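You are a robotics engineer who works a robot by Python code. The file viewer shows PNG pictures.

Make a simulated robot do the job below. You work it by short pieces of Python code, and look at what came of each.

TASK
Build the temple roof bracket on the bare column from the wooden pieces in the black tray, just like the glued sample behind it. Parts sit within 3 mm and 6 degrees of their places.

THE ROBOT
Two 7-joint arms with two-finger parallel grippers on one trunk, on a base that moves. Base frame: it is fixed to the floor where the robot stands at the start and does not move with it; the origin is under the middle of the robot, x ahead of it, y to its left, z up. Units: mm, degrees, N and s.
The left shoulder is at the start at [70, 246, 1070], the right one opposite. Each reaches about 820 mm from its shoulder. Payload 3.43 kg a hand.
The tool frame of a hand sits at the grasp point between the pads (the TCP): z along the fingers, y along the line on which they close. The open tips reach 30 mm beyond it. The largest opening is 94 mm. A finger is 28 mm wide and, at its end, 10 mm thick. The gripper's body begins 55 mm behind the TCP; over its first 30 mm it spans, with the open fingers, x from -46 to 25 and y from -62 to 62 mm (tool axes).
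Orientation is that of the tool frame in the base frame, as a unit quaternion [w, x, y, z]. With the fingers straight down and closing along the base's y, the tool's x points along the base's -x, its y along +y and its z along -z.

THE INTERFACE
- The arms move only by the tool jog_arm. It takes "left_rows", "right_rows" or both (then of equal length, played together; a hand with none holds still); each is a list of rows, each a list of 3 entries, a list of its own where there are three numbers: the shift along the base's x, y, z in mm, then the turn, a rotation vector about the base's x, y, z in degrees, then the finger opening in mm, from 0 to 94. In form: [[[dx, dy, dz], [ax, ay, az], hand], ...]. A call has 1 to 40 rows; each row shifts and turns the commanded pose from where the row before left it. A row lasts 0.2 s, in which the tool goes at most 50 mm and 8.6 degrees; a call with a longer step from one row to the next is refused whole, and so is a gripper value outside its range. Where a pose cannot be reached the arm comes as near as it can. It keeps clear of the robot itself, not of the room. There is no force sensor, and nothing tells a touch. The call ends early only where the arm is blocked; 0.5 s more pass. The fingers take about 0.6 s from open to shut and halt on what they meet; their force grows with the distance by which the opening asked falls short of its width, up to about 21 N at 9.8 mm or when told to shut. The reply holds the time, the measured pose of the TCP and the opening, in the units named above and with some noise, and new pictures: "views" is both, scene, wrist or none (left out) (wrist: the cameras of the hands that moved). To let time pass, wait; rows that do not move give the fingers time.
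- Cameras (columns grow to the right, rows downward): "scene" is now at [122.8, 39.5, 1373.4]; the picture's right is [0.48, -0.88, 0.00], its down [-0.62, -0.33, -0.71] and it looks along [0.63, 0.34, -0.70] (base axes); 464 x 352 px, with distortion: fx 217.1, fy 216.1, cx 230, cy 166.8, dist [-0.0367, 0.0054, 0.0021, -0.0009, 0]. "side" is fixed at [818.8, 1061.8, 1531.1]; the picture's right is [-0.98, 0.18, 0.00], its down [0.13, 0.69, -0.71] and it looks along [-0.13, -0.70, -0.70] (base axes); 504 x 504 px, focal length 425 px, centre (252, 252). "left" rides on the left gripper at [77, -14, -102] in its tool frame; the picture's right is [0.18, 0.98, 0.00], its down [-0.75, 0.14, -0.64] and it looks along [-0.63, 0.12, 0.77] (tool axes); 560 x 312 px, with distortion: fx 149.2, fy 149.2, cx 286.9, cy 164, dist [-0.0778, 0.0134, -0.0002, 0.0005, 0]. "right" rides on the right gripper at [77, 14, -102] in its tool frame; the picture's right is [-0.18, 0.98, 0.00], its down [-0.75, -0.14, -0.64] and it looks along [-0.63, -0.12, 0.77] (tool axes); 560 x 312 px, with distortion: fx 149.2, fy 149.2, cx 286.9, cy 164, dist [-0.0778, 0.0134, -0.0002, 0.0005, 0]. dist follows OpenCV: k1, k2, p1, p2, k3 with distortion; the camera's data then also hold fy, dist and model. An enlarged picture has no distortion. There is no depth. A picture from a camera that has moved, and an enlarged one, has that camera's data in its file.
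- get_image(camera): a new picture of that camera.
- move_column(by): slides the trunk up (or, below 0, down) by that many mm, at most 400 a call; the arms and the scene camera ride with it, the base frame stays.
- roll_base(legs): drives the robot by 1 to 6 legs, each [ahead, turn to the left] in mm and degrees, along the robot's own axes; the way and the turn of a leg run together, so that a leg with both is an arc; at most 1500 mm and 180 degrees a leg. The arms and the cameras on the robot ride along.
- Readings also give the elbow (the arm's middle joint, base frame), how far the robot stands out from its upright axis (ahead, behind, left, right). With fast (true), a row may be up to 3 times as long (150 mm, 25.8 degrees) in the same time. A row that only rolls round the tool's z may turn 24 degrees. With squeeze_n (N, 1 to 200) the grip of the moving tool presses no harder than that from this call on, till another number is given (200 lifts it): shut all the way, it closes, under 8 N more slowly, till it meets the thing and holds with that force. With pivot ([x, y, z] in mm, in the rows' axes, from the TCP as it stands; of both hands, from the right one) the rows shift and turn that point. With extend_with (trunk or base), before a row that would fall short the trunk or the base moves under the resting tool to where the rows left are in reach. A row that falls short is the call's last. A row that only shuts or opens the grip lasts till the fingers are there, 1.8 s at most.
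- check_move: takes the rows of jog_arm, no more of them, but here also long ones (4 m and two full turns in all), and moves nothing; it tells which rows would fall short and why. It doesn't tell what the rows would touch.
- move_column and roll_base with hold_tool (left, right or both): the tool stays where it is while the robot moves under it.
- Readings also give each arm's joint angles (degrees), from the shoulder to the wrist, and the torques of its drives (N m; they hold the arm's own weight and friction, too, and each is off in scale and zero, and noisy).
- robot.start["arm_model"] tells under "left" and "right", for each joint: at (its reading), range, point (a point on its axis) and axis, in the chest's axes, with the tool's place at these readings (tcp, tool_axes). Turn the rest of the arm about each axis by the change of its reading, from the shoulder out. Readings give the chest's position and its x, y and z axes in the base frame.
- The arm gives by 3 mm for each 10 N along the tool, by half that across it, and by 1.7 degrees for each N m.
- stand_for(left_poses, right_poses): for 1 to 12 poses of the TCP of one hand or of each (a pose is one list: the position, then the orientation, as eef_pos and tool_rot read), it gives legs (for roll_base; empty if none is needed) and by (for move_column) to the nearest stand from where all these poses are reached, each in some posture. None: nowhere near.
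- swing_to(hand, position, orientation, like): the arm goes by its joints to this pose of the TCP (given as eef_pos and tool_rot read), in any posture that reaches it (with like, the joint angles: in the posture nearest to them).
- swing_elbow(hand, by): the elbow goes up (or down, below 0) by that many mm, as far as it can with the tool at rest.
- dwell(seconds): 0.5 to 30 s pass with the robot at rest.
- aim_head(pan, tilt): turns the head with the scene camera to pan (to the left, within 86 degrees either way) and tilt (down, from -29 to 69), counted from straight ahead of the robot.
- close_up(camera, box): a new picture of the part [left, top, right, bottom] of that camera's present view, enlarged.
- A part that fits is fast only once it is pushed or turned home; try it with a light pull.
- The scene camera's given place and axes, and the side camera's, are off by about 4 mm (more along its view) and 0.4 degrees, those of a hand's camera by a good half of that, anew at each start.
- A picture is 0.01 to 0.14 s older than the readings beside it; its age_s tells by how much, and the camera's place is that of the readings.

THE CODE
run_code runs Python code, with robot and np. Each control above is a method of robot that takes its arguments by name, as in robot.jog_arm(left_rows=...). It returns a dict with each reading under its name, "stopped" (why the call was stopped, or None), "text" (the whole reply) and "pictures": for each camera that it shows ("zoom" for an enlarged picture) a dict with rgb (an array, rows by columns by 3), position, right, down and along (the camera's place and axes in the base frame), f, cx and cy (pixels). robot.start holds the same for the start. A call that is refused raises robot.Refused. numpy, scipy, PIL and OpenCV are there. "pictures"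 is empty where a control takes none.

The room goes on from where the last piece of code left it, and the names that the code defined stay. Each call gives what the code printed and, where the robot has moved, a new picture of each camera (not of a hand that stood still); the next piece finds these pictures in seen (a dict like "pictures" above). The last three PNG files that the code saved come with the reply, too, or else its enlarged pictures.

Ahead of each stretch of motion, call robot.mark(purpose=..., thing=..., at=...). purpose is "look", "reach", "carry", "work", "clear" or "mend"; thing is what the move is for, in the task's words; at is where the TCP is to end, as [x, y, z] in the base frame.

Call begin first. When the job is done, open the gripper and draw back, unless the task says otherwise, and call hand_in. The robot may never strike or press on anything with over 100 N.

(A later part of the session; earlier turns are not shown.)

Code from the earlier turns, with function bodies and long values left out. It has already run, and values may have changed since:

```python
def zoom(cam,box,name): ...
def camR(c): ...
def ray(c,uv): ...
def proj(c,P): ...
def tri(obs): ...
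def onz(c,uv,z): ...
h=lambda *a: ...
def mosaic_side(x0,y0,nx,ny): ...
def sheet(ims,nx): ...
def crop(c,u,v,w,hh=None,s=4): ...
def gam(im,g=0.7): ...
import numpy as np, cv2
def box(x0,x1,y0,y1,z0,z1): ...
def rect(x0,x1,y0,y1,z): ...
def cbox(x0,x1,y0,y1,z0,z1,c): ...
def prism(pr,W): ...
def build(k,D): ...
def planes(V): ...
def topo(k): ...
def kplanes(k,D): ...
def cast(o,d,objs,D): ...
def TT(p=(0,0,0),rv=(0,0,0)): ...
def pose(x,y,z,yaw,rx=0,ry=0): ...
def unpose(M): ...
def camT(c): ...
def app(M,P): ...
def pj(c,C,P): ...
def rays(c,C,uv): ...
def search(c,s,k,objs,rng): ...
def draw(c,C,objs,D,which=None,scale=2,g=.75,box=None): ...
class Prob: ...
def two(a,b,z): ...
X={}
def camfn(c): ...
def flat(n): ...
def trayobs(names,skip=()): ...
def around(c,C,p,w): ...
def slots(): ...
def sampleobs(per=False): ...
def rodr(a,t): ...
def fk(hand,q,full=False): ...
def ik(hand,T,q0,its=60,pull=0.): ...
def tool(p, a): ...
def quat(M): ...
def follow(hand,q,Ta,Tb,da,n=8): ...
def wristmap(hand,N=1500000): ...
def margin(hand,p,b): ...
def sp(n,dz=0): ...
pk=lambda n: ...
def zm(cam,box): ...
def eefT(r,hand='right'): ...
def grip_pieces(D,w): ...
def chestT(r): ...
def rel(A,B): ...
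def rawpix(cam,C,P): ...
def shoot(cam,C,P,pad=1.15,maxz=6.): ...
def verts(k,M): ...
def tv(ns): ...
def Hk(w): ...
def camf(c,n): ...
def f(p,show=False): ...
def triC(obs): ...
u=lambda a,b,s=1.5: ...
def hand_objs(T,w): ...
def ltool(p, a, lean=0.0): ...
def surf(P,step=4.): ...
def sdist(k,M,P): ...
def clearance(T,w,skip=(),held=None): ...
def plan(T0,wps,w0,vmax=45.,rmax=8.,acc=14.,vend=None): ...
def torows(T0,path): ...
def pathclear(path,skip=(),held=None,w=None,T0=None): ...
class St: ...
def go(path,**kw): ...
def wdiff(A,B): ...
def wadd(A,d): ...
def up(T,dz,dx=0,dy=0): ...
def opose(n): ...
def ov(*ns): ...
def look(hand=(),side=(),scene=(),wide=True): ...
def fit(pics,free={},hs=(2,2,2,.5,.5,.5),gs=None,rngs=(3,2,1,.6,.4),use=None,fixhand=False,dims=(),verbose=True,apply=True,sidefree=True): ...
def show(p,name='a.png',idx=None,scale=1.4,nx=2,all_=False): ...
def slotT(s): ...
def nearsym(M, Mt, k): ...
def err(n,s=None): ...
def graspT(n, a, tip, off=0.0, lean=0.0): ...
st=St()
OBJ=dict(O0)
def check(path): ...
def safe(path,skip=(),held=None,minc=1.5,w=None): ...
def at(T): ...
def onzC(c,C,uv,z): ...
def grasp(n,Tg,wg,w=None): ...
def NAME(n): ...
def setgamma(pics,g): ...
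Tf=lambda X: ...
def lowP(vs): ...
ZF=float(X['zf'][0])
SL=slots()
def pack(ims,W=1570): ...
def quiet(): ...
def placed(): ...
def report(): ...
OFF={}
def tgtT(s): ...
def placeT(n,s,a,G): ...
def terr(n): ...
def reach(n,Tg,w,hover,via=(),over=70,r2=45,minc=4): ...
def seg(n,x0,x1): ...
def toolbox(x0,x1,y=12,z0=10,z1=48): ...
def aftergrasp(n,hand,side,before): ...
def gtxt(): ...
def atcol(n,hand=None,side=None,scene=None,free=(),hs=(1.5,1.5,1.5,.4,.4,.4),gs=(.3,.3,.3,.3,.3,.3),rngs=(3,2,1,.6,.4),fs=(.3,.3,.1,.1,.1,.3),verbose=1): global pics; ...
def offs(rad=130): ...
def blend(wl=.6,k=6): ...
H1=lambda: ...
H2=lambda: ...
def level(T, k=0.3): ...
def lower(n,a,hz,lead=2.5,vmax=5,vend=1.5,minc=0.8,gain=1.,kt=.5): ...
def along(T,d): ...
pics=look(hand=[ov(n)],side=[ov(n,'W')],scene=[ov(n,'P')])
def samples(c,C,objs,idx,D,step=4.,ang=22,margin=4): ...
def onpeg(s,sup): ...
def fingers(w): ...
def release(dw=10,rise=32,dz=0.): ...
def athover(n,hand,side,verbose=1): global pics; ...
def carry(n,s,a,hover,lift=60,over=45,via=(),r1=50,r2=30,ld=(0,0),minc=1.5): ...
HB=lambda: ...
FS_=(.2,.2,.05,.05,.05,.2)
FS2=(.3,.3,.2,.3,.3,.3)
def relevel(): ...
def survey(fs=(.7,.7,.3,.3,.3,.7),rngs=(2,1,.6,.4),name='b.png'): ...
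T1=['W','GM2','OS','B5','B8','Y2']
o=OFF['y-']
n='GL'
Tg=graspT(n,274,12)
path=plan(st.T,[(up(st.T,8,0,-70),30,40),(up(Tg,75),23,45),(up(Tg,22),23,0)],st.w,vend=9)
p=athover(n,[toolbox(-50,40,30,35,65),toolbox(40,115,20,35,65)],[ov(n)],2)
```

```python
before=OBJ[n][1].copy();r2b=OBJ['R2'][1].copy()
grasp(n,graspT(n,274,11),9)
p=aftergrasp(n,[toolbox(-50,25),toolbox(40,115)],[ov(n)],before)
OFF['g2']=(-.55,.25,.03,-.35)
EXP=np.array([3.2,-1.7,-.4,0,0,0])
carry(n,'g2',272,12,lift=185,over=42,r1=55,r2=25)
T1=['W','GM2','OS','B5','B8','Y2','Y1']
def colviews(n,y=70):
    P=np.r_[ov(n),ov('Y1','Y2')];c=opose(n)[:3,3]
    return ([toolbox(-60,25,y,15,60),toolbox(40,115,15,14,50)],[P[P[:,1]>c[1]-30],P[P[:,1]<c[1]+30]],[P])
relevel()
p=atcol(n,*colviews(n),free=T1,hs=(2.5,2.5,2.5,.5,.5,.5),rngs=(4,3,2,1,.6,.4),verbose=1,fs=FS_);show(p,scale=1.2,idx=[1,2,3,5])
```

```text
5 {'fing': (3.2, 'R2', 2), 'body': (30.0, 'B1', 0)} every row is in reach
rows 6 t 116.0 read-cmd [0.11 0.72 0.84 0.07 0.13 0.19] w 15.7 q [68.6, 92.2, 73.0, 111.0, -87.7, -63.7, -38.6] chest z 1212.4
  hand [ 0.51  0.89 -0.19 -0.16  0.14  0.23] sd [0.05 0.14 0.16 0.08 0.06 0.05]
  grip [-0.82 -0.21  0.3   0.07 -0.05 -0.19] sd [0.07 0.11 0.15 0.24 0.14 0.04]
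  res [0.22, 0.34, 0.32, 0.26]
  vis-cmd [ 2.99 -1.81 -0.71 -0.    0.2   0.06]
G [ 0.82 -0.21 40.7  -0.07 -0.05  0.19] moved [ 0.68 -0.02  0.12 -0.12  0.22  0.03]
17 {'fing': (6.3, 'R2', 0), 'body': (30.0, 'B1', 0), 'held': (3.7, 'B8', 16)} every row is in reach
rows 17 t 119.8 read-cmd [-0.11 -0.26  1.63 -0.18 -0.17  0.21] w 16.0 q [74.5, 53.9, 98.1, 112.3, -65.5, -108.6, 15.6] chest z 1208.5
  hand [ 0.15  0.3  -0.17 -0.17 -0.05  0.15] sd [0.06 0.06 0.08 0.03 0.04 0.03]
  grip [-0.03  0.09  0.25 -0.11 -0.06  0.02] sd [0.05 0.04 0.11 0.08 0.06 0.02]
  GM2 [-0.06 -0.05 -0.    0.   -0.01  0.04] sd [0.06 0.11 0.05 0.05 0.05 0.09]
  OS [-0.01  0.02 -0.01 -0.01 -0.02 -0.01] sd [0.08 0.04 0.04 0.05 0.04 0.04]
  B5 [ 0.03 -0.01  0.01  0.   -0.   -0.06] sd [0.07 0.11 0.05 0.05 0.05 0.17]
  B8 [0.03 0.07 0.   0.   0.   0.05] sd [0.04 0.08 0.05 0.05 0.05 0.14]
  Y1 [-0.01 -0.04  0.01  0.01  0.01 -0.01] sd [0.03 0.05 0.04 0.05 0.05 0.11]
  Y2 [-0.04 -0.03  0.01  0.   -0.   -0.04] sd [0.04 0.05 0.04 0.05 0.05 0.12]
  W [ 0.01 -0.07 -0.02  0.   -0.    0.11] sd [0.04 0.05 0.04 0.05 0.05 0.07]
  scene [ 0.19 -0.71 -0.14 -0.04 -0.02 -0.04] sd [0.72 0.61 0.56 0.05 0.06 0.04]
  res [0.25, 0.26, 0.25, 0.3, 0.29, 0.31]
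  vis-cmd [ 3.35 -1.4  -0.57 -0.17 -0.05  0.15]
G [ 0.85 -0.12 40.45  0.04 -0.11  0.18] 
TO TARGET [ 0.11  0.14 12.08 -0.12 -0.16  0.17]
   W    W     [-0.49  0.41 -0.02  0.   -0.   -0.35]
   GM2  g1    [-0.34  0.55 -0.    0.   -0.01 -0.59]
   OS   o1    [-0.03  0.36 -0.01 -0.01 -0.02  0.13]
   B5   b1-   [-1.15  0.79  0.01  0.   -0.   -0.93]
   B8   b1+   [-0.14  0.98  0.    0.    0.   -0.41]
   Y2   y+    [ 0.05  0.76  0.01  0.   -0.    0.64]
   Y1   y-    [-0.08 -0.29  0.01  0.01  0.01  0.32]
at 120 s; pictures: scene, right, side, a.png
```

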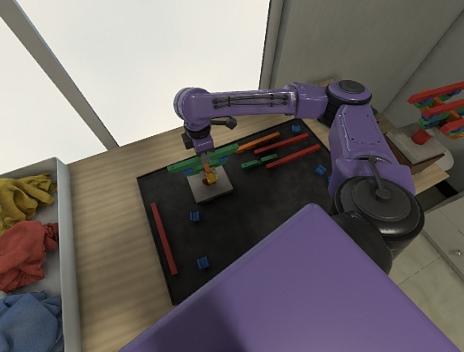

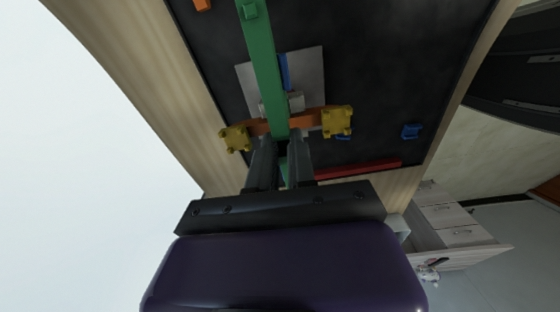

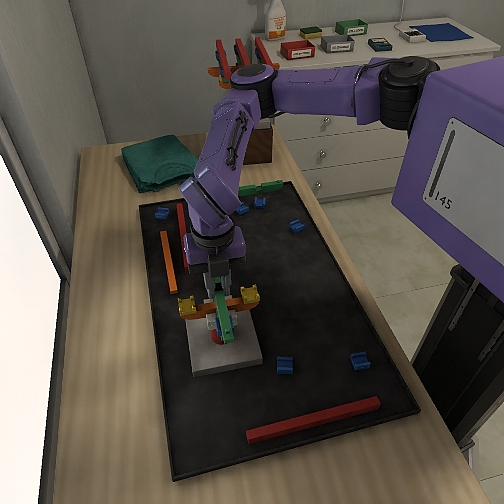

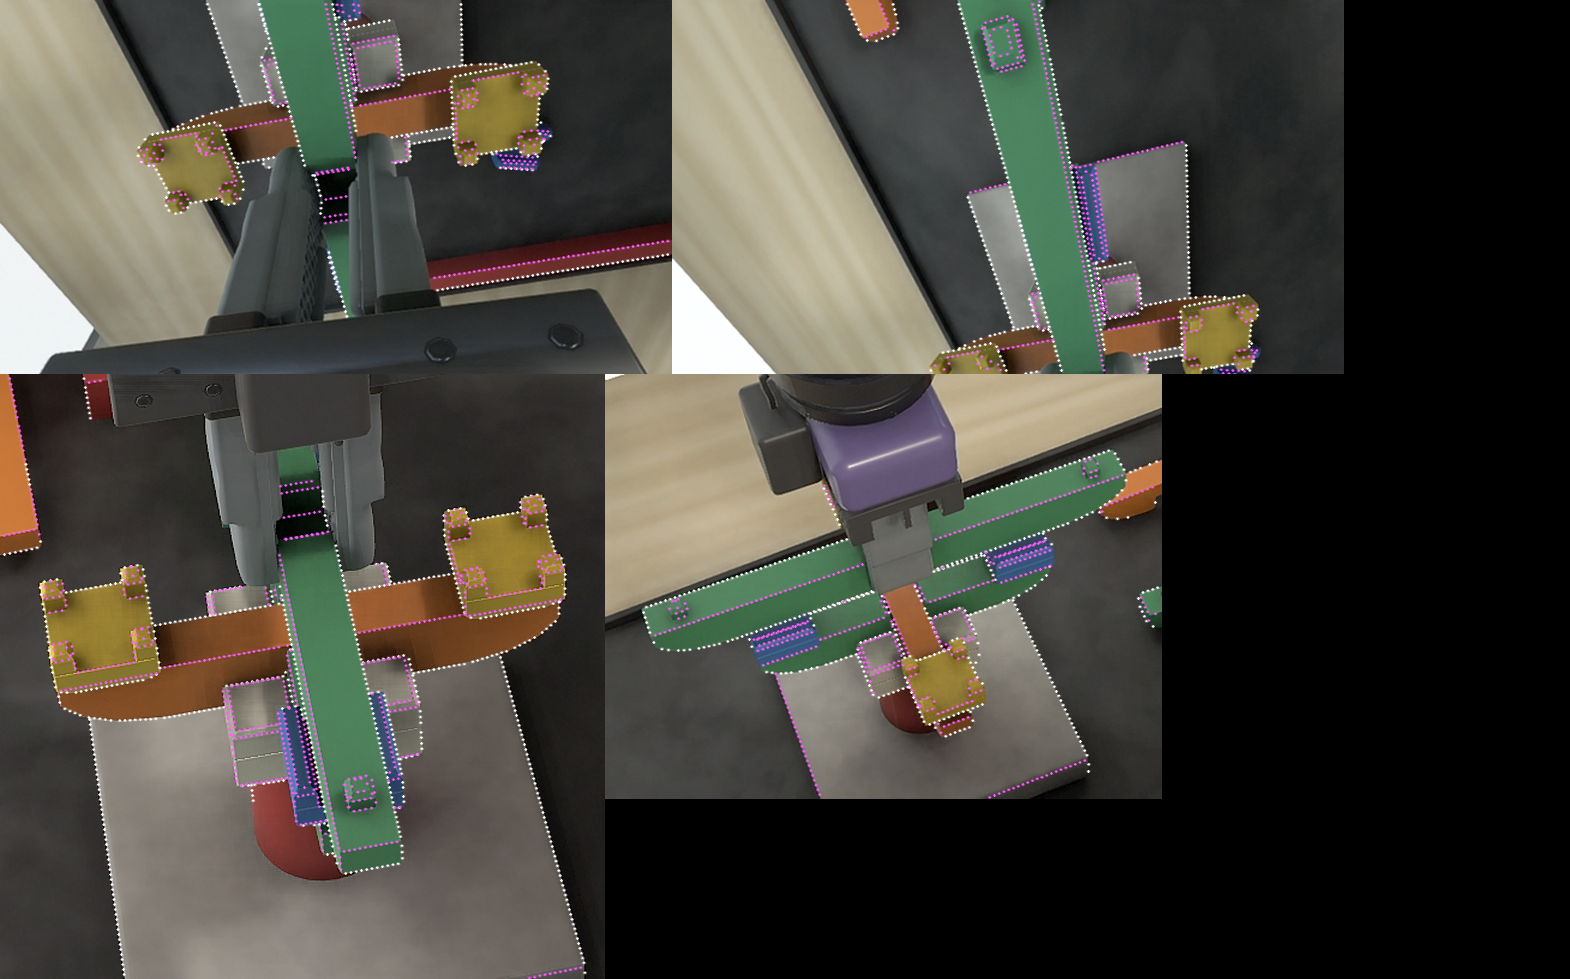

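```python
lower(n,272,4.0,lead=2.5,vmax=4,gain=.6,vend=2.5)
relevel()
p=atcol(n,*colviews(n),free=T1,hs=(1,1,1,.3,.3,.3),gs=(.1,)*6,rngs=(2,1,.6,.4),fs=FS2);quiet()
```

```text
{'fing': (26.3, 'Y1', 1), 'body': (30.0, 'B1', 0), 'held': (0.0, 'B5', 2)}
rows 4 t 121.0 read-cmd [ 0.3  -0.03  0.31 -0.24 -0.25  0.31] w 16.0 q [73.7, 53.9, 97.6, 112.0, -66.9, -107.3, 14.8] chest z 1208.5
  hand [-0.02 -0.59 -0.38 -0.04 -0.09  0.09] sd [0.06 0.08 0.08 0.03 0.04 0.03]
  grip [ 0.01 -0.    0.    0.06  0.03  0.  ] sd [0.04 0.03 0.07 0.06 0.06 0.02]
  GM2 [ 0.04  0.02  0.08 -0.01 -0.14  0.  ] sd [0.1  0.17 0.15 0.2  0.24 0.11]
  OS [ 0.04 -0.03 -0.01 -0.07 -0.1   0.02] sd [0.09 0.07 0.08 0.15 0.07 0.05]
  B5 [ 0.13 -0.    0.03 -0.02  0.07  0.32] sd [0.11 0.14 0.15 0.28 0.26 0.19]
  B8 [-0.02  0.01 -0.01  0.07  0.01  0.08] sd [0.09 0.13 0.13 0.27 0.24 0.16]
  Y1 [-0.07 -0.    0.01  0.12  0.23 -0.05] sd [0.06 0.08 0.08 0.18 0.19 0.12]
  Y2 [-0.02  0.01  0.02  0.11  0.05 -0.03] sd [0.07 0.09 0.09 0.18 0.2  0.13]
  W [ 0.03 -0.02 -0.07 -0.   -0.06  0.04] sd [0.09 0.09 0.08 0.12 0.14 0.08]
  scene [ 0.12 -0.88 -0.08 -0.04 -0.01 -0.05] sd [0.75 0.63 0.58 0.05 0.06 0.04]
  res [0.24, 0.26, 0.26, 0.29, 0.29, 0.25]
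  vis-cmd [ 3.33 -1.99 -0.95 -0.21 -0.15  0.24]
G [ 0.84 -0.12 40.45 -0.02 -0.08  0.18] 
TO TARGET [ 0.07 -0.56  3.62 -0.13 -0.11  0.16]
   W    W     [-0.45  0.39 -0.07 -0.01 -0.06 -0.31]
   GM2  g1    [-0.3   0.57  0.08 -0.01 -0.14 -0.59]
   OS   o1    [ 0.01  0.33 -0.01 -0.08 -0.09  0.15]
   B5   b1-   [-1.02  0.78  0.03 -0.01  0.07 -0.61]
   B8   b1+   [-0.16  0.99 -0.01  0.07  0.   -0.32]
   Y2   y+    [0.03 0.77 0.02 0.12 0.04 0.61]
   Y1   y-    [-0.15 -0.29  0.01  0.12  0.22  0.27]
at 121 s; pictures: scene, right, side, a.png
```

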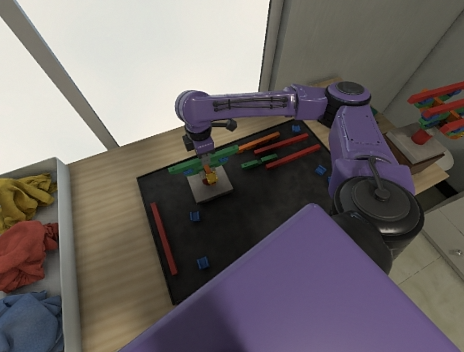

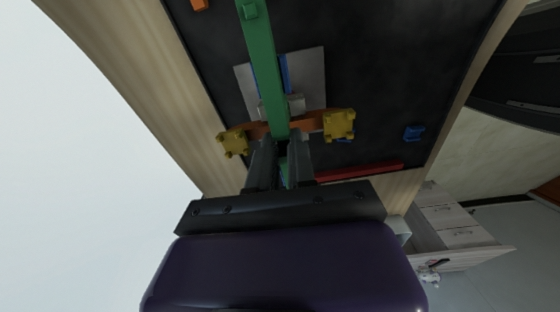

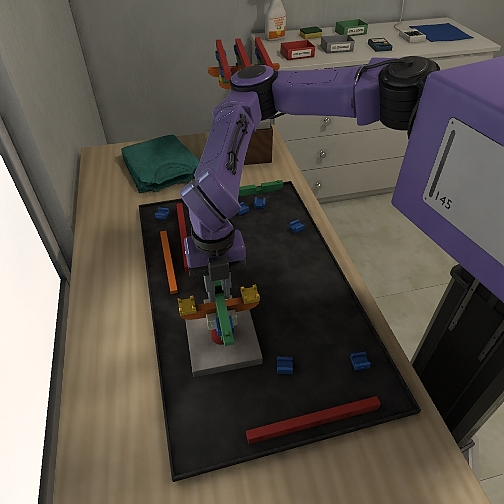

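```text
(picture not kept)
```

```python
OFF['g2']=(-.15,.2,.0,0)
st.T=wadd(st.T,np.array([0,.2,.1,0,0,-.03]))
lower(n,272,-0.2,lead=1.5,vmax=3,gain=1,vend=2.5)
relevel()
p=atcol(n,*colviews(n),free=T1,hs=(1,1,1,.3,.3,.3),gs=(.1,)*6,rngs=(2,1,.6,.4),fs=(.5,.5,.2,.3,.3,.6));quiet()
```

```text
{'fing': (24.1, 'GM2', 2), 'body': (30.0, 'B1', 0), 'held': (-0.5, 'B5', 1)}
rows 3 t 121.8 read-cmd [ 1.35 -1.31  1.96 -0.3  -0.31  0.09] w 16.0 q [73.4, 53.6, 97.4, 111.7, -67.5, -106.9, 14.5] chest z 1208.5
  hand [ 0.18  0.4   0.27 -0.06 -0.05 -0.17] sd [0.06 0.08 0.09 0.03 0.05 0.03]
  grip [-0.   -0.   -0.02  0.02  0.01 -0.01] sd [0.05 0.03 0.07 0.07 0.06 0.02]
  GM2 [-0.06 -0.03  0.16  0.05 -0.18  0.09] sd [0.11 0.24 0.16 0.22 0.24 0.11]
  OS [ 0.02 -0.01  0.02 -0.04 -0.09 -0.01] sd [0.09 0.07 0.08 0.15 0.07 0.05]
  B5 [ 0.45 -0.06  0.07 -0.02  0.11  0.44] sd [0.12 0.16 0.15 0.29 0.27 0.22]
  B8 [ 0.03 -0.01 -0.07  0.08 -0.01  0.07] sd [0.09 0.13 0.13 0.26 0.25 0.18]
  Y1 [ 0.02 -0.01  0.    0.09  0.21 -0.01] sd [0.06 0.08 0.09 0.18 0.19 0.13]
  Y2 [ 0.01 -0.03 -0.02  0.07  0.03  0.01] sd [0.07 0.09 0.09 0.18 0.2  0.14]
  W [-0.03 -0.02 -0.08 -0.01  0.   -0.02] sd [0.09 0.1  0.09 0.12 0.14 0.08]
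  scene [ 0.29 -0.71 -0.85 -0.05  0.   -0.04] sd [0.77 0.65 0.58 0.05 0.06 0.04]
  res [0.23, 0.27, 0.23, 0.28, 0.28, 0.23]
  vis-cmd [ 3.51 -1.39 -0.58 -0.27 -0.2   0.04]
G [ 0.84 -0.13 40.46 -0.04 -0.07  0.18] 
TO TARGET [ 0.23  0.35  0.06 -0.14 -0.09 -0.18]
   W    W     [-0.48  0.37 -0.08 -0.01  0.   -0.33]
   GM2  g1    [-0.36  0.54  0.16  0.05 -0.18 -0.49]
   OS   o1    [ 0.03  0.32  0.02 -0.05 -0.09  0.14]
   B5   b1-   [-0.57  0.7   0.07 -0.02  0.11 -0.16]
   B8   b1+   [-0.12  0.98 -0.07  0.08 -0.01 -0.25]
   Y2   y+    [ 0.04  0.74 -0.02  0.07  0.03  0.62]
   Y1   y-    [-0.14 -0.3   0.    0.1   0.21  0.26]
at 122 s; pictures: scene, right, side, a.png
```

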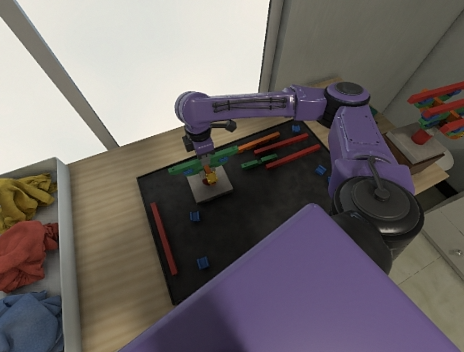

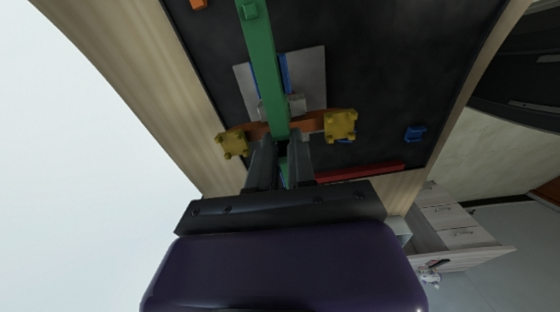

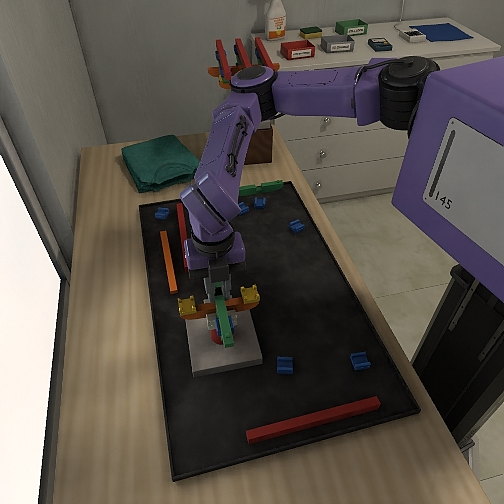

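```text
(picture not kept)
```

```python
release(10,26)
relevel()
p=atcol(n,[toolbox(-60,25,70,40,85),toolbox(40,115,15,40,75)],*colviews(n)[1:],free=T1+[n],fs=(.5,.5,.3,.3,.3,.6))
assert np.abs(err(n)).max()<1.2
n='GS';Tg=graspT(n,269,11)
path=plan(st.T,[(up(st.T,14,0,-40),26,20),(up(Tg,192),24,45),(up(Tg,23),24,0)],st.w,vend=9)
safe(path,minc=8)
robot.mark(purpose='reach',thing=NAME(n),at=at(Tg));go(path)
p=athover(n,[toolbox(-50,40,30,35,65),toolbox(40,85,20,35,65)],[ov(n)],2);show(p,all_=True,scale=1)
print(wdiff(st.T,graspT(n,269,11)))
```

```text
{'fing': (4.8, 'GL', 0), 'body': (30.0, 'B1', 0)}
rows 5 t 123.5 read-cmd [ 1.25 -0.01  1.16 -0.22 -0.39  0.09] w 25.8 q [77.2, 54.3, 97.2, 112.8, -63.0, -109.4, 16.2] chest z 1208.5
  hand [-0.78 -0.63 -0.12  0.06 -0.08 -0.02] sd [0.06 0.12 0.1  0.04 0.04 0.02]
  GL [-0.06 -0.11  0.02 -0.07  0.06 -0.  ] sd [0.04 0.1  0.11 0.05 0.1  0.02]
  GM2 [ 0.01 -0.06  0.19  0.02 -0.15 -0.05] sd [0.11 0.22 0.2  0.22 0.24 0.11]
  OS [-0.02  0.04 -0.01 -0.05 -0.07 -0.01] sd [0.1  0.08 0.09 0.15 0.08 0.05]
  B5 [ 0.04  0.06  0.04 -0.05  0.03  0.09] sd [0.1  0.15 0.15 0.28 0.26 0.21]
  B8 [-0.01  0.03 -0.03  0.05 -0.    0.06] sd [0.09 0.15 0.16 0.26 0.25 0.17]
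  Y1 [-0.02  0.   -0.02  0.02  0.28  0.01] sd [0.06 0.09 0.1  0.19 0.19 0.13]
  Y2 [-0.01  0.03 -0.01  0.06  0.05  0.01] sd [0.07 0.09 0.1  0.18 0.21 0.14]
  W [ 0.02 -0.   -0.02 -0.08 -0.04  0.01] sd [0.08 0.1  0.09 0.11 0.13 0.07]
  scene [ 0.14 -0.47 -0.84 -0.03  0.   -0.04] sd [0.76 0.64 0.57 0.05 0.06 0.04]
  res [0.24, 0.25, 0.2, 0.31, 0.31, 0.25]
  vis-cmd [ 2.73 -2.02 -0.7  -0.2  -0.28  0.01]
   W    W     [-0.46  0.36 -0.02 -0.08 -0.03 -0.32]
   GM2  g1    [-0.35  0.49  0.19  0.01 -0.15 -0.55]
   OS   o1    [ 0.01  0.36 -0.01 -0.05 -0.07  0.13]
   B5   b1-   [-0.52  0.76  0.04 -0.05  0.04 -0.07]
   B8   b1+   [-0.13  1.01 -0.03  0.05 -0.01 -0.19]
   Y2   y+    [ 0.03  0.77 -0.01  0.06  0.04  0.63]
   Y1   y-    [-0.15 -0.3  -0.02  0.03  0.28  0.27]
   GL   g2    [ 0.02  0.45  0.02 -0.07  0.07 -0.18]
13 {'fing': (10.0, 'GS', 12), 'body': (30.0, 'B1', 0)} every row is in reach
rows 13 t 126.5 read-cmd [ 0.82 -0.03  0.66 -0.13 -0.02  0.14] w 25.2 q [58.4, 79.3, 93.2, 105.1, -82.0, -76.6, -24.3] chest z 1209.8
  hand [ 0.34 -0.16 -0.06  0.03  0.17  0.13] sd [0.06 0.1  0.09 0.06 0.06 0.03]
  GS [ 0.01  0.27  0.    0.   -0.    0.  ] sd [0.04 0.07 0.02 0.02 0.02 0.04]
  v 0 right GS:139/0.11 OL:196/0.08 R1:137/0.17 R2:105/0.42
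  v 1 right GS:192/0.19 OL:151/0.16 R1:117/0.36 R2:69/0.32
  v 2 right GS:177/0.31 OL:19/0.10 R1:160/0.46 R2:138/0.34
  v 3 side GL:264/0.35 GS:115/0.26 GM2:22/0.98 OL:148/0.06 OS:83/0.39 R1:93/0.20 R2:53/0.18 B5:128/0.38 Y1:98/0.27 Y2:100/0.18 W:71/0.34
  vis-cmd [ 3.08 -2.18 -0.76 -0.18 -0.1   0.14]
[ -0.33    0.429 -22.939  -0.034  -0.168  -0.124]
at 127 s; pictures: scene, right, side, a.png
```

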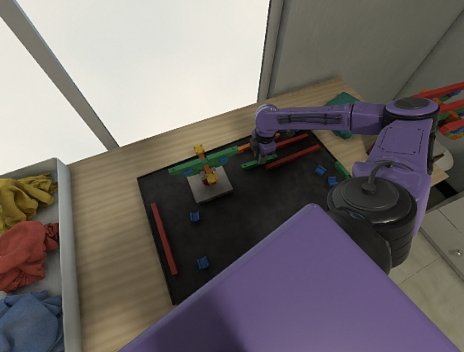

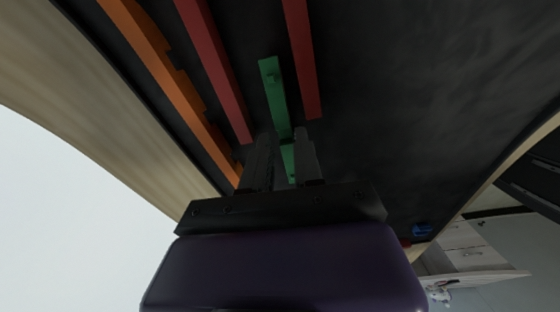

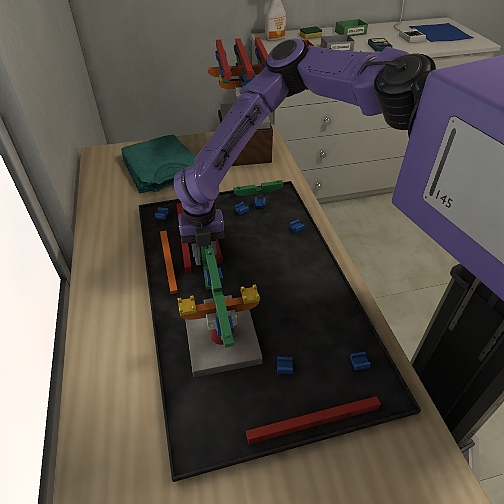

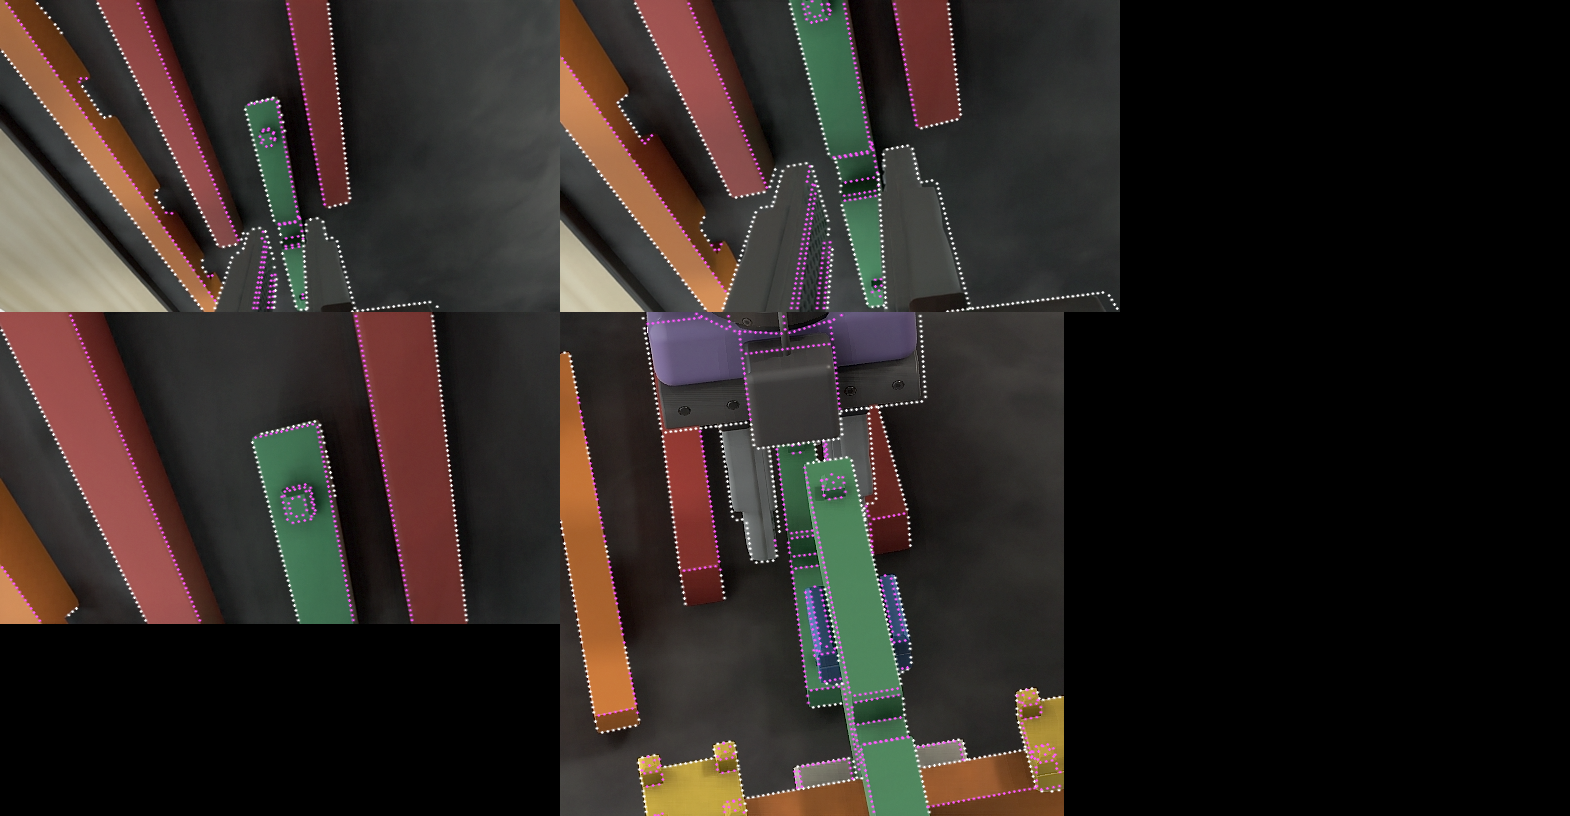

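```python
before=OBJ[n][1].copy()
grasp(n,graspT(n,269,11.5),9)
p=aftergrasp(n,[toolbox(-50,25),toolbox(40,80)],[ov(n)],before)
OFF['g2n']=(-.12,.1,.0,.1)
EXP=np.array([3.0,-1.6,-.6,0,0,0])
carry(n,'g2n',272,12,lift=50,over=36,via=[(tool((738,365,ZF+222),271),70)],r1=22,r2=22)
T1=['W','GM2','OS','B5','B8','Y2','Y1','GL']
def sideviews(n,y=60):
    P=np.r_[ov(n),ov('W')]
    return ([toolbox(-60,25,y,15,60),toolbox(40,80,15,14,50)],[P],[ov(n,'GL','Y1','Y2')])
relevel()
p=atcol(n,*sideviews(n),free=T1,hs=(2.5,2.5,2.5,.5,.5,.5),rngs=(4,3,2,1,.6,.4),verbose=1,fs=FS_);show(p,scale=1.2,idx=[1,2,3,4])
```

```text
5 {'fing': (3.8, 'GS', 1), 'body': (30.0, 'B1', 0)} every row is in reach
rows 6 t 128.4 read-cmd [ 0.75 -1.16  0.2  -0.1  -0.02  0.26] w 15.9 q [57.2, 77.3, 91.5, 102.6, -84.3, -73.0, -25.3] chest z 1209.8
  hand [ 0.14 -0.03 -0.45 -0.02  0.06  0.09] sd [0.04 0.08 0.08 0.05 0.06 0.03]
  grip [ 0.64 -0.32  0.02 -0.1  -0.87  0.05] sd [0.1  0.2  0.14 0.47 0.17 0.05]
  res [0.18, 0.29, 0.33, 0.26]
  vis-cmd [ 3.22 -2.21 -1.21 -0.2  -0.04  0.23]
G [-0.64 -0.32 41.48  0.1  -0.87 -0.05] moved [ 0.43  0.59 -0.43  0.85 -0.05  0.14]
14 {'fing': (8.1, 'R2', 0), 'body': (30.0, 'B1', 0), 'held': (3.7, 'Y1', 13)} every row is in reach
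rows 14 t 131.6 read-cmd [ 0.28 -0.8   3.07  0.31 -0.16 -0.08] w 15.9 q [71.3, 58.0, 99.0, 124.6, -66.6, -110.1, 24.6] chest z 1212.2
  hand [ 0.4  -0.91  1.13  0.13 -0.12 -0.21] sd [0.06 0.08 0.08 0.04 0.03 0.03]
  GL [ 0.08  0.08  0.05  0.02 -0.02  0.02] sd [0.03 0.06 0.04 0.04 0.05 0.02]
  grip [-0.32  0.1   0.1   0.11  0.58 -0.1 ] sd [0.06 0.04 0.1  0.09 0.1  0.03]
  GM2 [ 0.09  0.03  0.   -0.   -0.01  0.06] sd [0.08 0.1  0.05 0.05 0.05 0.11]
  OS [-0.1   0.06 -0.   -0.01 -0.   -0.04] sd [0.12 0.05 0.04 0.05 0.05 0.06]
  B5 [-0.03  0.18 -0.02 -0.    0.01 -0.01] sd [0.04 0.07 0.05 0.05 0.05 0.13]
  B8 [ 0.02 -0.05 -0.    0.    0.   -0.01] sd [0.04 0.09 0.05 0.05 0.05 0.15]
  Y1 [ 0.07  0.07 -0.   -0.    0.   -0.02] sd [0.05 0.1  0.05 0.05 0.05 0.16]
  Y2 [ 0.05 -0.02  0.   -0.    0.    0.  ] sd [0.06 0.08 0.05 0.05 0.05 0.16]
  W [-0.05  0.01 -0.05 -0.   -0.   -0.02] sd [0.05 0.05 0.04 0.05 0.05 0.08]
  scene [-0.15 -0.35 -1.19 -0.02  0.03  0.01] sd [0.79 0.65 0.56 0.05 0.06 0.03]
  res [0.19, 0.24, 0.27, 0.35, 0.22]
  vis-cmd [ 3.4  -2.51  0.53  0.13 -0.12 -0.21]
G [-0.32 -0.22 41.38 -0.01 -0.29  0.06] 
TO TARGET [ 0.35 -1.16 13.23 -0.46 -0.02 -0.31]
   W    W     [-0.51  0.38 -0.05 -0.   -0.   -0.34]
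   GM2  g1    [-0.26  0.52  0.   -0.   -0.01 -0.48]
   OS   o1    [-0.08  0.42 -0.   -0.01  0.    0.09]
   B5   b1-   [-0.55  0.94 -0.02 -0.    0.01 -0.08]
   B8   b1+   [-0.11  0.96 -0.    0.    0.   -0.2 ]
   Y2   y+    [ 0.08  0.75  0.   -0.    0.    0.64]
   Y1   y-    [-0.08 -0.23 -0.   -0.    0.    0.25]
   GL   g2    [ 0.1   0.52  0.05  0.02 -0.02 -0.17]
at 132 s; pictures: scene, right, side, a.png
```

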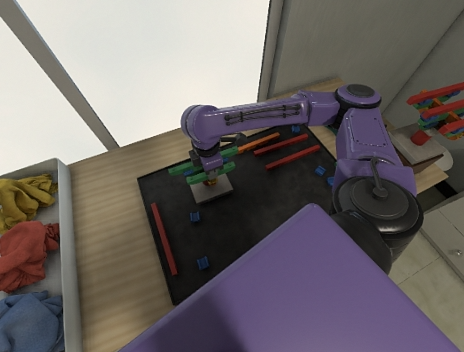

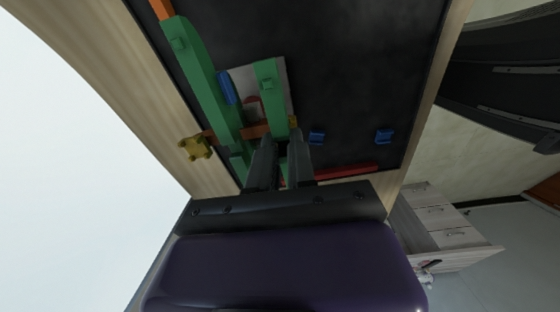

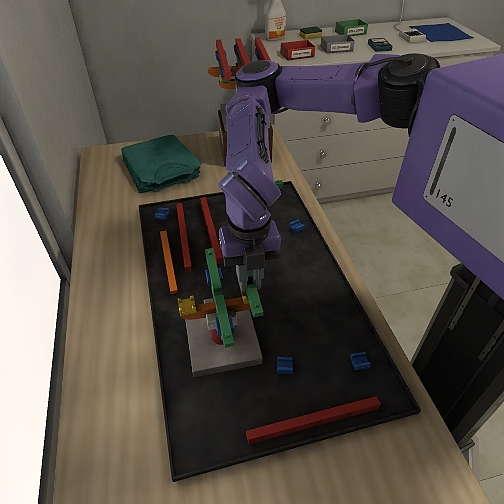

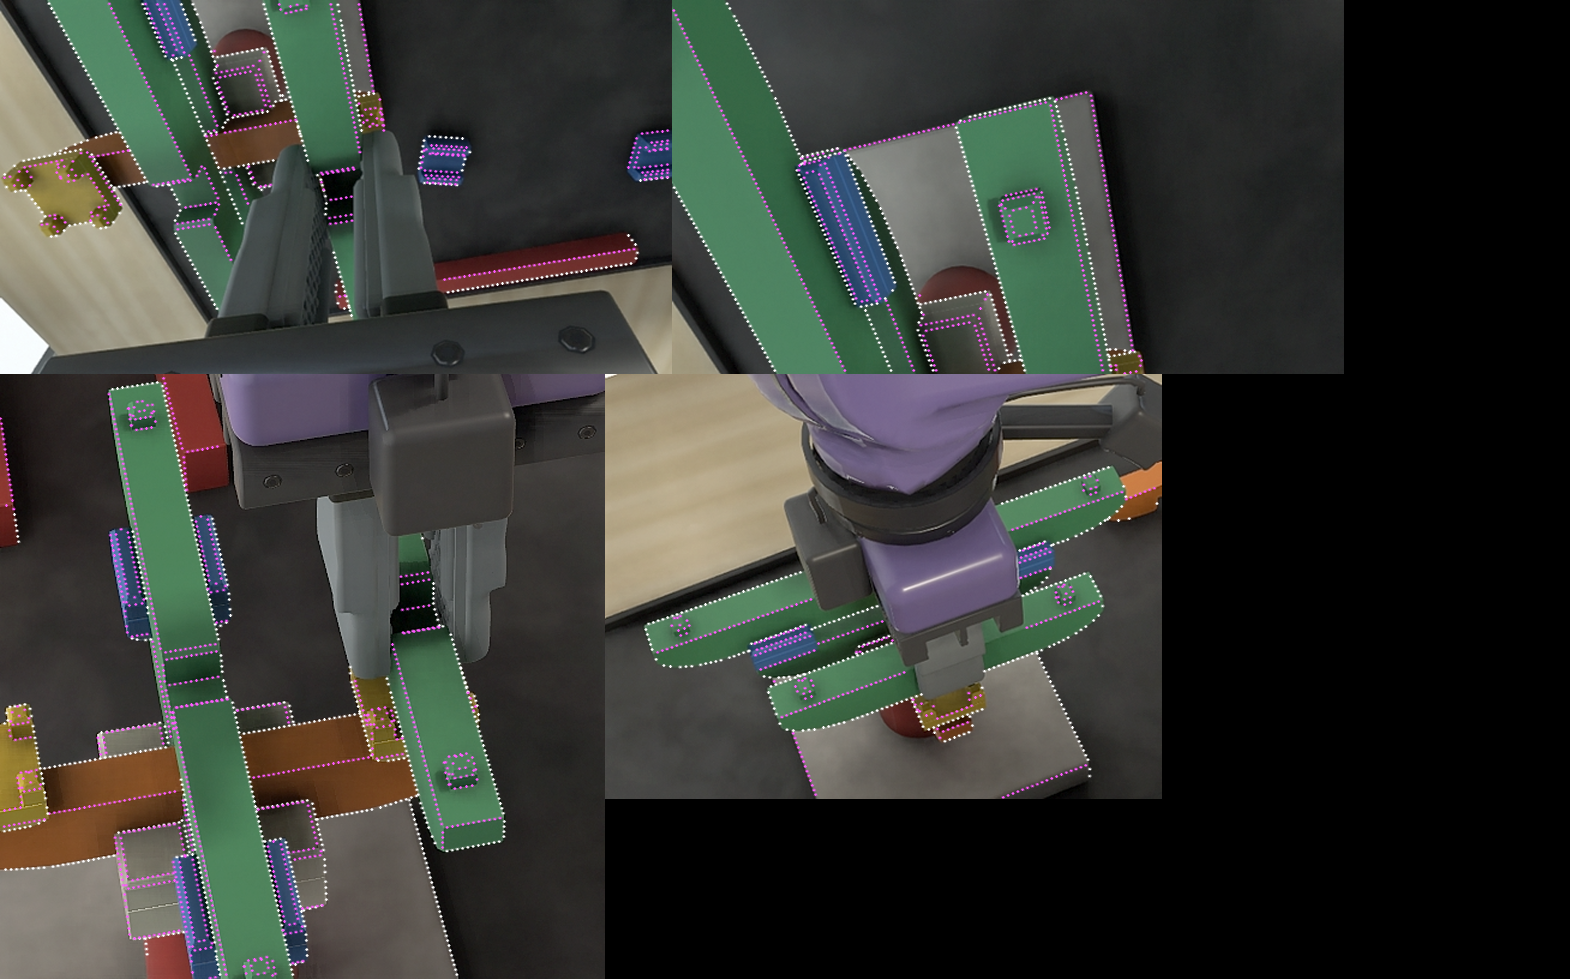

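```python
p=fit(pics,hs=(1,1,1,.3,.3,.3),gs=(.5,)*6,free={m:FS_ for m in T1},rngs=(1,.6,.4),verbose=False);print(gtxt(),terr(n))
OFF['g2n']=(-.1,.05,.0,.1)
lower(n,272,4.0,lead=3,vmax=4,gain=.65,vend=2.5,kt=.7)
relevel()
p=atcol(n,*sideviews(n),free=T1,hs=(1,1,1,.3,.3,.3),gs=(.1,)*6,rngs=(2,1,.6,.4),fs=FS2);quiet()
```

```text
[-0.18 -0.22 41.32  0.03 -0.12  0.08] [ 0.34 -1.29 13.32 -0.63 -0.06 -0.34]
{'fing': (7.2, 'Y1', 3), 'body': (30.0, 'B1', 0), 'held': (0.3, 'Y1', 2)}
rows 4 t 132.6 read-cmd [ 1.18  0.22  0.79 -0.21 -0.3   0.19] w 15.9 q [70.3, 57.6, 98.4, 124.0, -68.6, -108.8, 23.3] chest z 1212.2
  hand [ 0.69  0.81 -0.51 -0.45 -0.07  0.31] sd [0.06 0.09 0.1  0.04 0.04 0.03]
  GL [ 0.01 -0.01  0.14  0.05 -0.15 -0.01] sd [0.04 0.07 0.08 0.06 0.09 0.02]
  grip [ 0.01 -0.01 -0.02  0.    0.01 -0.  ] sd [0.04 0.04 0.07 0.07 0.07 0.03]
  GM2 [ 0.14 -0.13  0.05  0.01 -0.13 -0.1 ] sd [0.11 0.16 0.16 0.24 0.23 0.12]
  OS [ 0.01 -0.08  0.04 -0.28  0.01 -0.  ] sd [0.16 0.09 0.09 0.2  0.11 0.07]
  B5 [-0.   -0.05 -0.09 -0.    0.05 -0.01] sd [0.07 0.11 0.11 0.24 0.18 0.15]
  B8 [-0.02  0.02  0.03  0.1   0.07 -0.  ] sd [0.1  0.14 0.13 0.26 0.25 0.17]
  Y1 [ 0.36 -0.01 -0.03 -0.09  0.13  0.09] sd [0.09 0.15 0.13 0.27 0.26 0.22]
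  Y2 [-0.01  0.    0.09 -0.04 -0.    0.  ] sd [0.09 0.12 0.11 0.24 0.23 0.2 ]
  W [-0.01 -0.04 -0.18 -0.    0.05 -0.1 ] sd [0.09 0.09 0.09 0.12 0.14 0.09]
  scene [-0.27 -0.24 -1.19 -0.02  0.03  0.02] sd [0.84 0.67 0.58 0.05 0.07 0.04]
  res [0.2, 0.24, 0.31, 0.36, 0.22]
  vis-cmd [ 4.08 -1.7   0.04 -0.33 -0.19  0.1 ]
G [-0.19 -0.23 41.33  0.02 -0.12  0.09] 
TO TARGET [ 0.88  0.04  3.47 -0.65 -0.06  0.19]
   W    W     [-0.52  0.33 -0.18 -0.    0.05 -0.45]
   GM2  g1    [-0.1   0.4   0.05  0.01 -0.13 -0.58]
   OS   o1    [-0.12  0.35  0.04 -0.27  0.02  0.08]
   B5   b1-   [-0.54  0.92 -0.09  0.    0.05 -0.09]
   B8   b1+   [-0.12  0.96  0.03  0.1   0.07 -0.22]
   Y2   y+    [ 0.08  0.76  0.09 -0.04  0.    0.64]
   Y1   y-    [ 0.29 -0.24 -0.03 -0.08  0.14  0.34]
   GL   g2    [ 0.11  0.52  0.14  0.05 -0.15 -0.17]
at 133 s; pictures: scene, right, side, a.png
```

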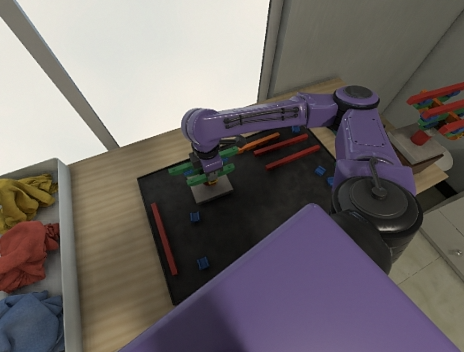

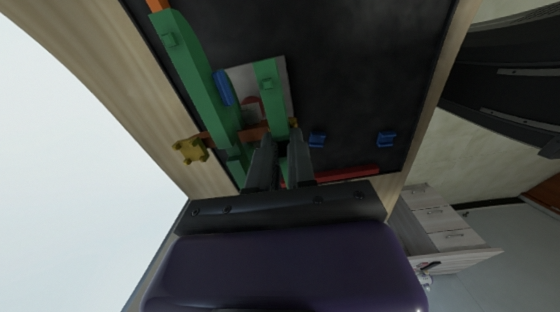

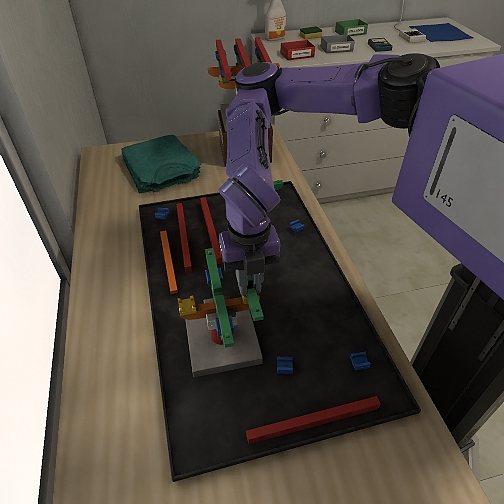

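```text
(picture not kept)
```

```python
st.T=wadd(st.T,np.array([-.25,-.1,0,.1,0,-.05]))
lower(n,272,0.15,lead=1.5,vmax=3,gain=1,vend=2.5,kt=.8)
relevel()
p=atcol(n,*sideviews(n),free=T1,hs=(1,1,1,.3,.3,.3),gs=(.1,)*6,rngs=(2,1,.6,.4),fs=(.4,.4,.3,.4,.4,.5));quiet()
```

```text
{'fing': (3.5, 'Y1', 2), 'body': (30.0, 'B1', 0), 'held': (0.0, 'Y1', 1)}
rows 3 t 133.7 read-cmd [ 1.46 -0.83  1.71  0.16 -0.03  0.32] w 15.9 q [69.6, 58.2, 98.5, 124.0, -69.3, -107.4, 22.1] chest z 1212.3
  hand [ 0.23 -0.5  -0.14  0.11  0.27  0.14] sd [0.06 0.1  0.11 0.04 0.04 0.03]
  GL [-0.01 -0.    0.16  0.04 -0.18 -0.01] sd [0.04 0.08 0.1  0.06 0.09 0.02]
  grip [ 0.01 -0.02 -0.02  0.    0.   -0.01] sd [0.04 0.04 0.07 0.07 0.07 0.03]
  GM2 [ 0.02  0.15  0.05 -0.03 -0.23 -0.13] sd [0.12 0.15 0.2  0.29 0.26 0.14]
  OS [ 0.08 -0.1   0.09 -0.5  -0.2   0.01] sd [0.17 0.1  0.1  0.22 0.11 0.07]
  B5 [-0.01  0.08 -0.11  0.09  0.04  0.02] sd [0.08 0.13 0.13 0.28 0.19 0.16]
  B8 [-0.05  0.05  0.07  0.13  0.13  0.02] sd [0.12 0.16 0.16 0.32 0.31 0.19]
  Y1 [-0.5  -0.01 -0.09 -0.08 -0.06  0.21] sd [0.11 0.18 0.16 0.34 0.32 0.29]
  Y2 [-0.18 -0.03  0.29  0.   -0.08 -0.02] sd [0.1  0.14 0.13 0.31 0.28 0.24]
  W [-0.05 -0.06 -0.2  -0.06  0.1  -0.06] sd [0.09 0.1  0.1  0.12 0.15 0.1 ]
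  scene [-0.31 -0.28 -1.17 -0.02  0.04  0.03] sd [0.85 0.73 0.59 0.06 0.07 0.04]
  res [0.19, 0.26, 0.39, 0.37, 0.21]
  vis-cmd [ 4.06 -2.3  -0.1  -0.11  0.08  0.19]
G [-0.21 -0.25 41.35  0.02 -0.11  0.1 ] 
TO TARGET [ 0.03 -0.41 -0.01  0.01  0.26  0.13]
   W    W     [-0.57  0.27 -0.2  -0.06  0.11 -0.51]
   GM2  g1    [-0.08  0.55  0.05 -0.04 -0.23 -0.71]
   OS   o1    [-0.05  0.24  0.09 -0.51 -0.19  0.09]
   B5   b1-   [-0.55  1.   -0.11  0.09  0.04 -0.07]
   B8   b1+   [-0.17  1.02  0.07  0.14  0.13 -0.2 ]
   Y2   y+    [-0.1   0.74  0.29 -0.   -0.08  0.61]
   Y1   y-    [-0.21 -0.23 -0.09 -0.08 -0.06  0.55]
   GL   g2    [ 0.11  0.52  0.16  0.04 -0.18 -0.18]
at 134 s; pictures: scene, right, side, a.png
```

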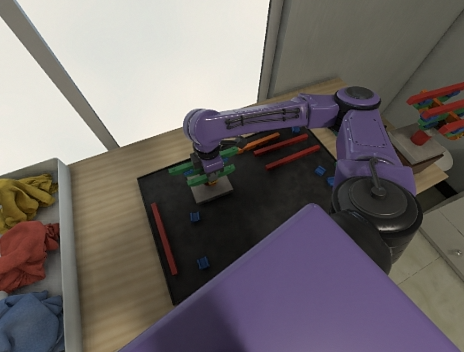

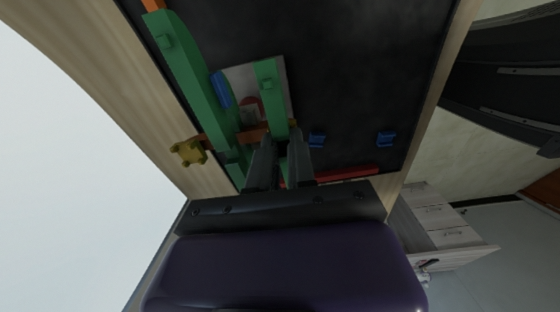

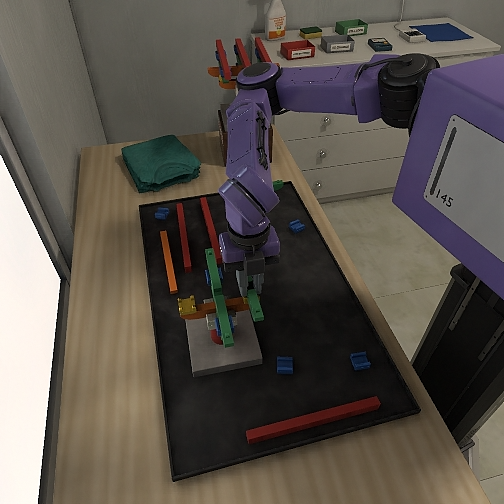

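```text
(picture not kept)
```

```python
release(10,26)
relevel()
p=atcol(n,[toolbox(-60,25,70,40,85),toolbox(40,80,15,40,75)],*sideviews(n)[1:],free=T1+[n],fs=(.5,.5,.4,.4,.4,.6))
assert np.abs(err(n)).max()<1.2 and abs(err('OS')[4])<.4
n='GM1';Tg=graspT(n,184,11.5)
path=plan(st.T,[(up(tool(st.T[:3,3],262),16,-5,-100),28,60),(tool((665,190,ZF+150),215),28,80),(up(Tg,62),28,25),(up(Tg,23),28,0)],st.w,vend=9)
safe(path,minc=8)
Sm=pose(*X['S']);SP=np.concatenate([verts(k,Sm@pose(x,y,z,a)) for k,x,y,z,a in SL.values()])
print('wrist to sample',min(np.linalg.norm(SP-app(M,np.array([0,0,-d])),axis=1).min() for M,w in path for d in(130,190,240)))
robot.mark(purpose='reach',thing=NAME(n),at=at(Tg));go(path)
p=athover(n,[toolbox(-50,40,30,35,65),toolbox(40,85,20,35,65)],[ov(n)],2);show(p,all_=True,scale=1)
print(wdiff(st.T,graspT(n,184,11.5)))
survey()
```

```text
{'fing': (3.3, 'Y1', 0), 'body': (30.0, 'B1', 0)}
rows 5 t 135.4 read-cmd [ 1.06 -0.53  1.81  0.16 -0.03  0.32] w 25.9 q [73.3, 58.5, 99.7, 125.2, -63.4, -111.2, 24.5] chest z 1208.4
  hand [-0.53  0.41 -0.11  0.01 -0.05  0.03] sd [0.06 0.12 0.11 0.05 0.04 0.03]
  GL [-0.    0.    0.19  0.01 -0.17  0.  ] sd [0.04 0.09 0.11 0.06 0.09 0.02]
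  GS [-0.14 -0.11  0.01  0.06  0.05  0.04] sd [0.04 0.1  0.12 0.08 0.09 0.03]
  GM2 [-0.01 -0.11  0.08 -0.07 -0.27 -0.02] sd [0.12 0.15 0.24 0.29 0.27 0.13]
  OS [ 0.04 -0.   -0.   -0.54 -0.1   0.08] sd [0.19 0.1  0.1  0.21 0.12 0.08]
  B5 [ 0.01 -0.01 -0.06  0.15  0.03  0.03] sd [0.08 0.13 0.13 0.29 0.19 0.16]
  B8 [ 0.01 -0.03  0.03  0.17  0.13 -0.02] sd [0.12 0.17 0.18 0.32 0.31 0.2 ]
  Y1 [ 0.01 -0.01  0.07 -0.13 -0.03 -0.1 ] sd [0.08 0.14 0.14 0.31 0.27 0.19]
  Y2 [ 0.14  0.05  0.14 -0.03 -0.07 -0.01] sd [0.1  0.15 0.14 0.32 0.29 0.25]
  W [ 0.02 -0.02 -0.23 -0.06  0.1   0.03] sd [0.09 0.1  0.1  0.12 0.15 0.09]
  scene [-0.25 -0.3  -1.09 -0.01  0.04  0.  ] sd [0.83 0.63 0.53 0.05 0.07 0.04]
  res [0.22, 0.27, 0.3, 0.35, 0.2]
  vis-cmd [ 3.52 -1.89 -0.21 -0.11  0.03  0.22]
   W    W     [-0.55  0.25 -0.23 -0.06  0.1  -0.48]
   GM2  g1    [-0.09  0.44  0.08 -0.08 -0.27 -0.72]
   OS   o1    [-0.01  0.24 -0.   -0.54 -0.08  0.16]
   B5   b1-   [-0.54  0.99 -0.06  0.15  0.03 -0.04]
   B8   b1+   [-0.16  0.98  0.03  0.18  0.12 -0.22]
   Y2   y+    [ 0.04  0.79  0.14 -0.03 -0.07  0.6 ]
   Y1   y-    [-0.2  -0.24  0.07 -0.14 -0.02  0.45]
   GL   g2    [ 0.1   0.52  0.19  0.   -0.17 -0.18]
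   GS   g2n   [-0.22 -0.46  0.01  0.07  0.05  0.27]
18 {'fing': (10.5, 'GM1', 17), 'body': (30.0, 'B1', 0)} every row is in reach
wrist to sample 108.04652994664937
rows 18 t 139.3 read-cmd [ 2.42 -1.04  2.15 -0.2   0.1   0.19] w 28.0 q [70.1, 121.2, 66.2, 100.8, -71.2, -56.0, 1.6] chest z 1210.3
  hand [ 1.16 -1.26 -0.09 -0.26  0.02 -0.14] sd [0.11 0.14 0.17 0.13 0.12 0.05]
  GM1 [ 0.04 -0.17 -0.01 -0.   -0.   -0.04] sd [0.09 0.08 0.02 0.02 0.02 0.06]
  v 0 right GM1:147/0.19 B2:58/0.21 B3:103/0.17
  v 1 right GM1:192/0.13 B2:133/0.37 B3:217/0.37
  v 2 right GM1:186/0.19
  v 3 side GM1:182/0.27 B2:120/0.25 B3:119/0.27 B4:101/0.40
  vis-cmd [ 4.68 -3.15 -0.3  -0.24  0.13  0.08]
[ -1.123   1.093 -22.915   0.264  -0.022   0.098]
survey
   W    W     [-0.49  0.44 -0.   -0.05  0.03 -0.42]
   GM2  g1    [ 0.2   0.53 -0.51  0.49  0.02 -0.12]
   OS   o1    [ 0.    0.16 -0.09 -0.54 -0.05  0.2 ]
   B5   b1-   [-0.52  0.94  0.04 -0.02  0.05 -0.07]
   B8   b1+   [-0.17  0.95 -0.06  0.1   0.1  -0.23]
   Y2   y+    [ 0.05  0.85  0.1  -0.19 -0.05  0.7 ]
   Y1   y-    [-0.21 -0.23  0.03 -0.13 -0.01  0.53]
   GL   g2    [ 0.06  0.53  0.09 -0.05 -0.05 -0.17]
   GS   g2n   [-0.21 -0.58 -0.03 -0.04  0.14  0.32]
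at 139 s; pictures: scene, right, side, a.png, b.png
```

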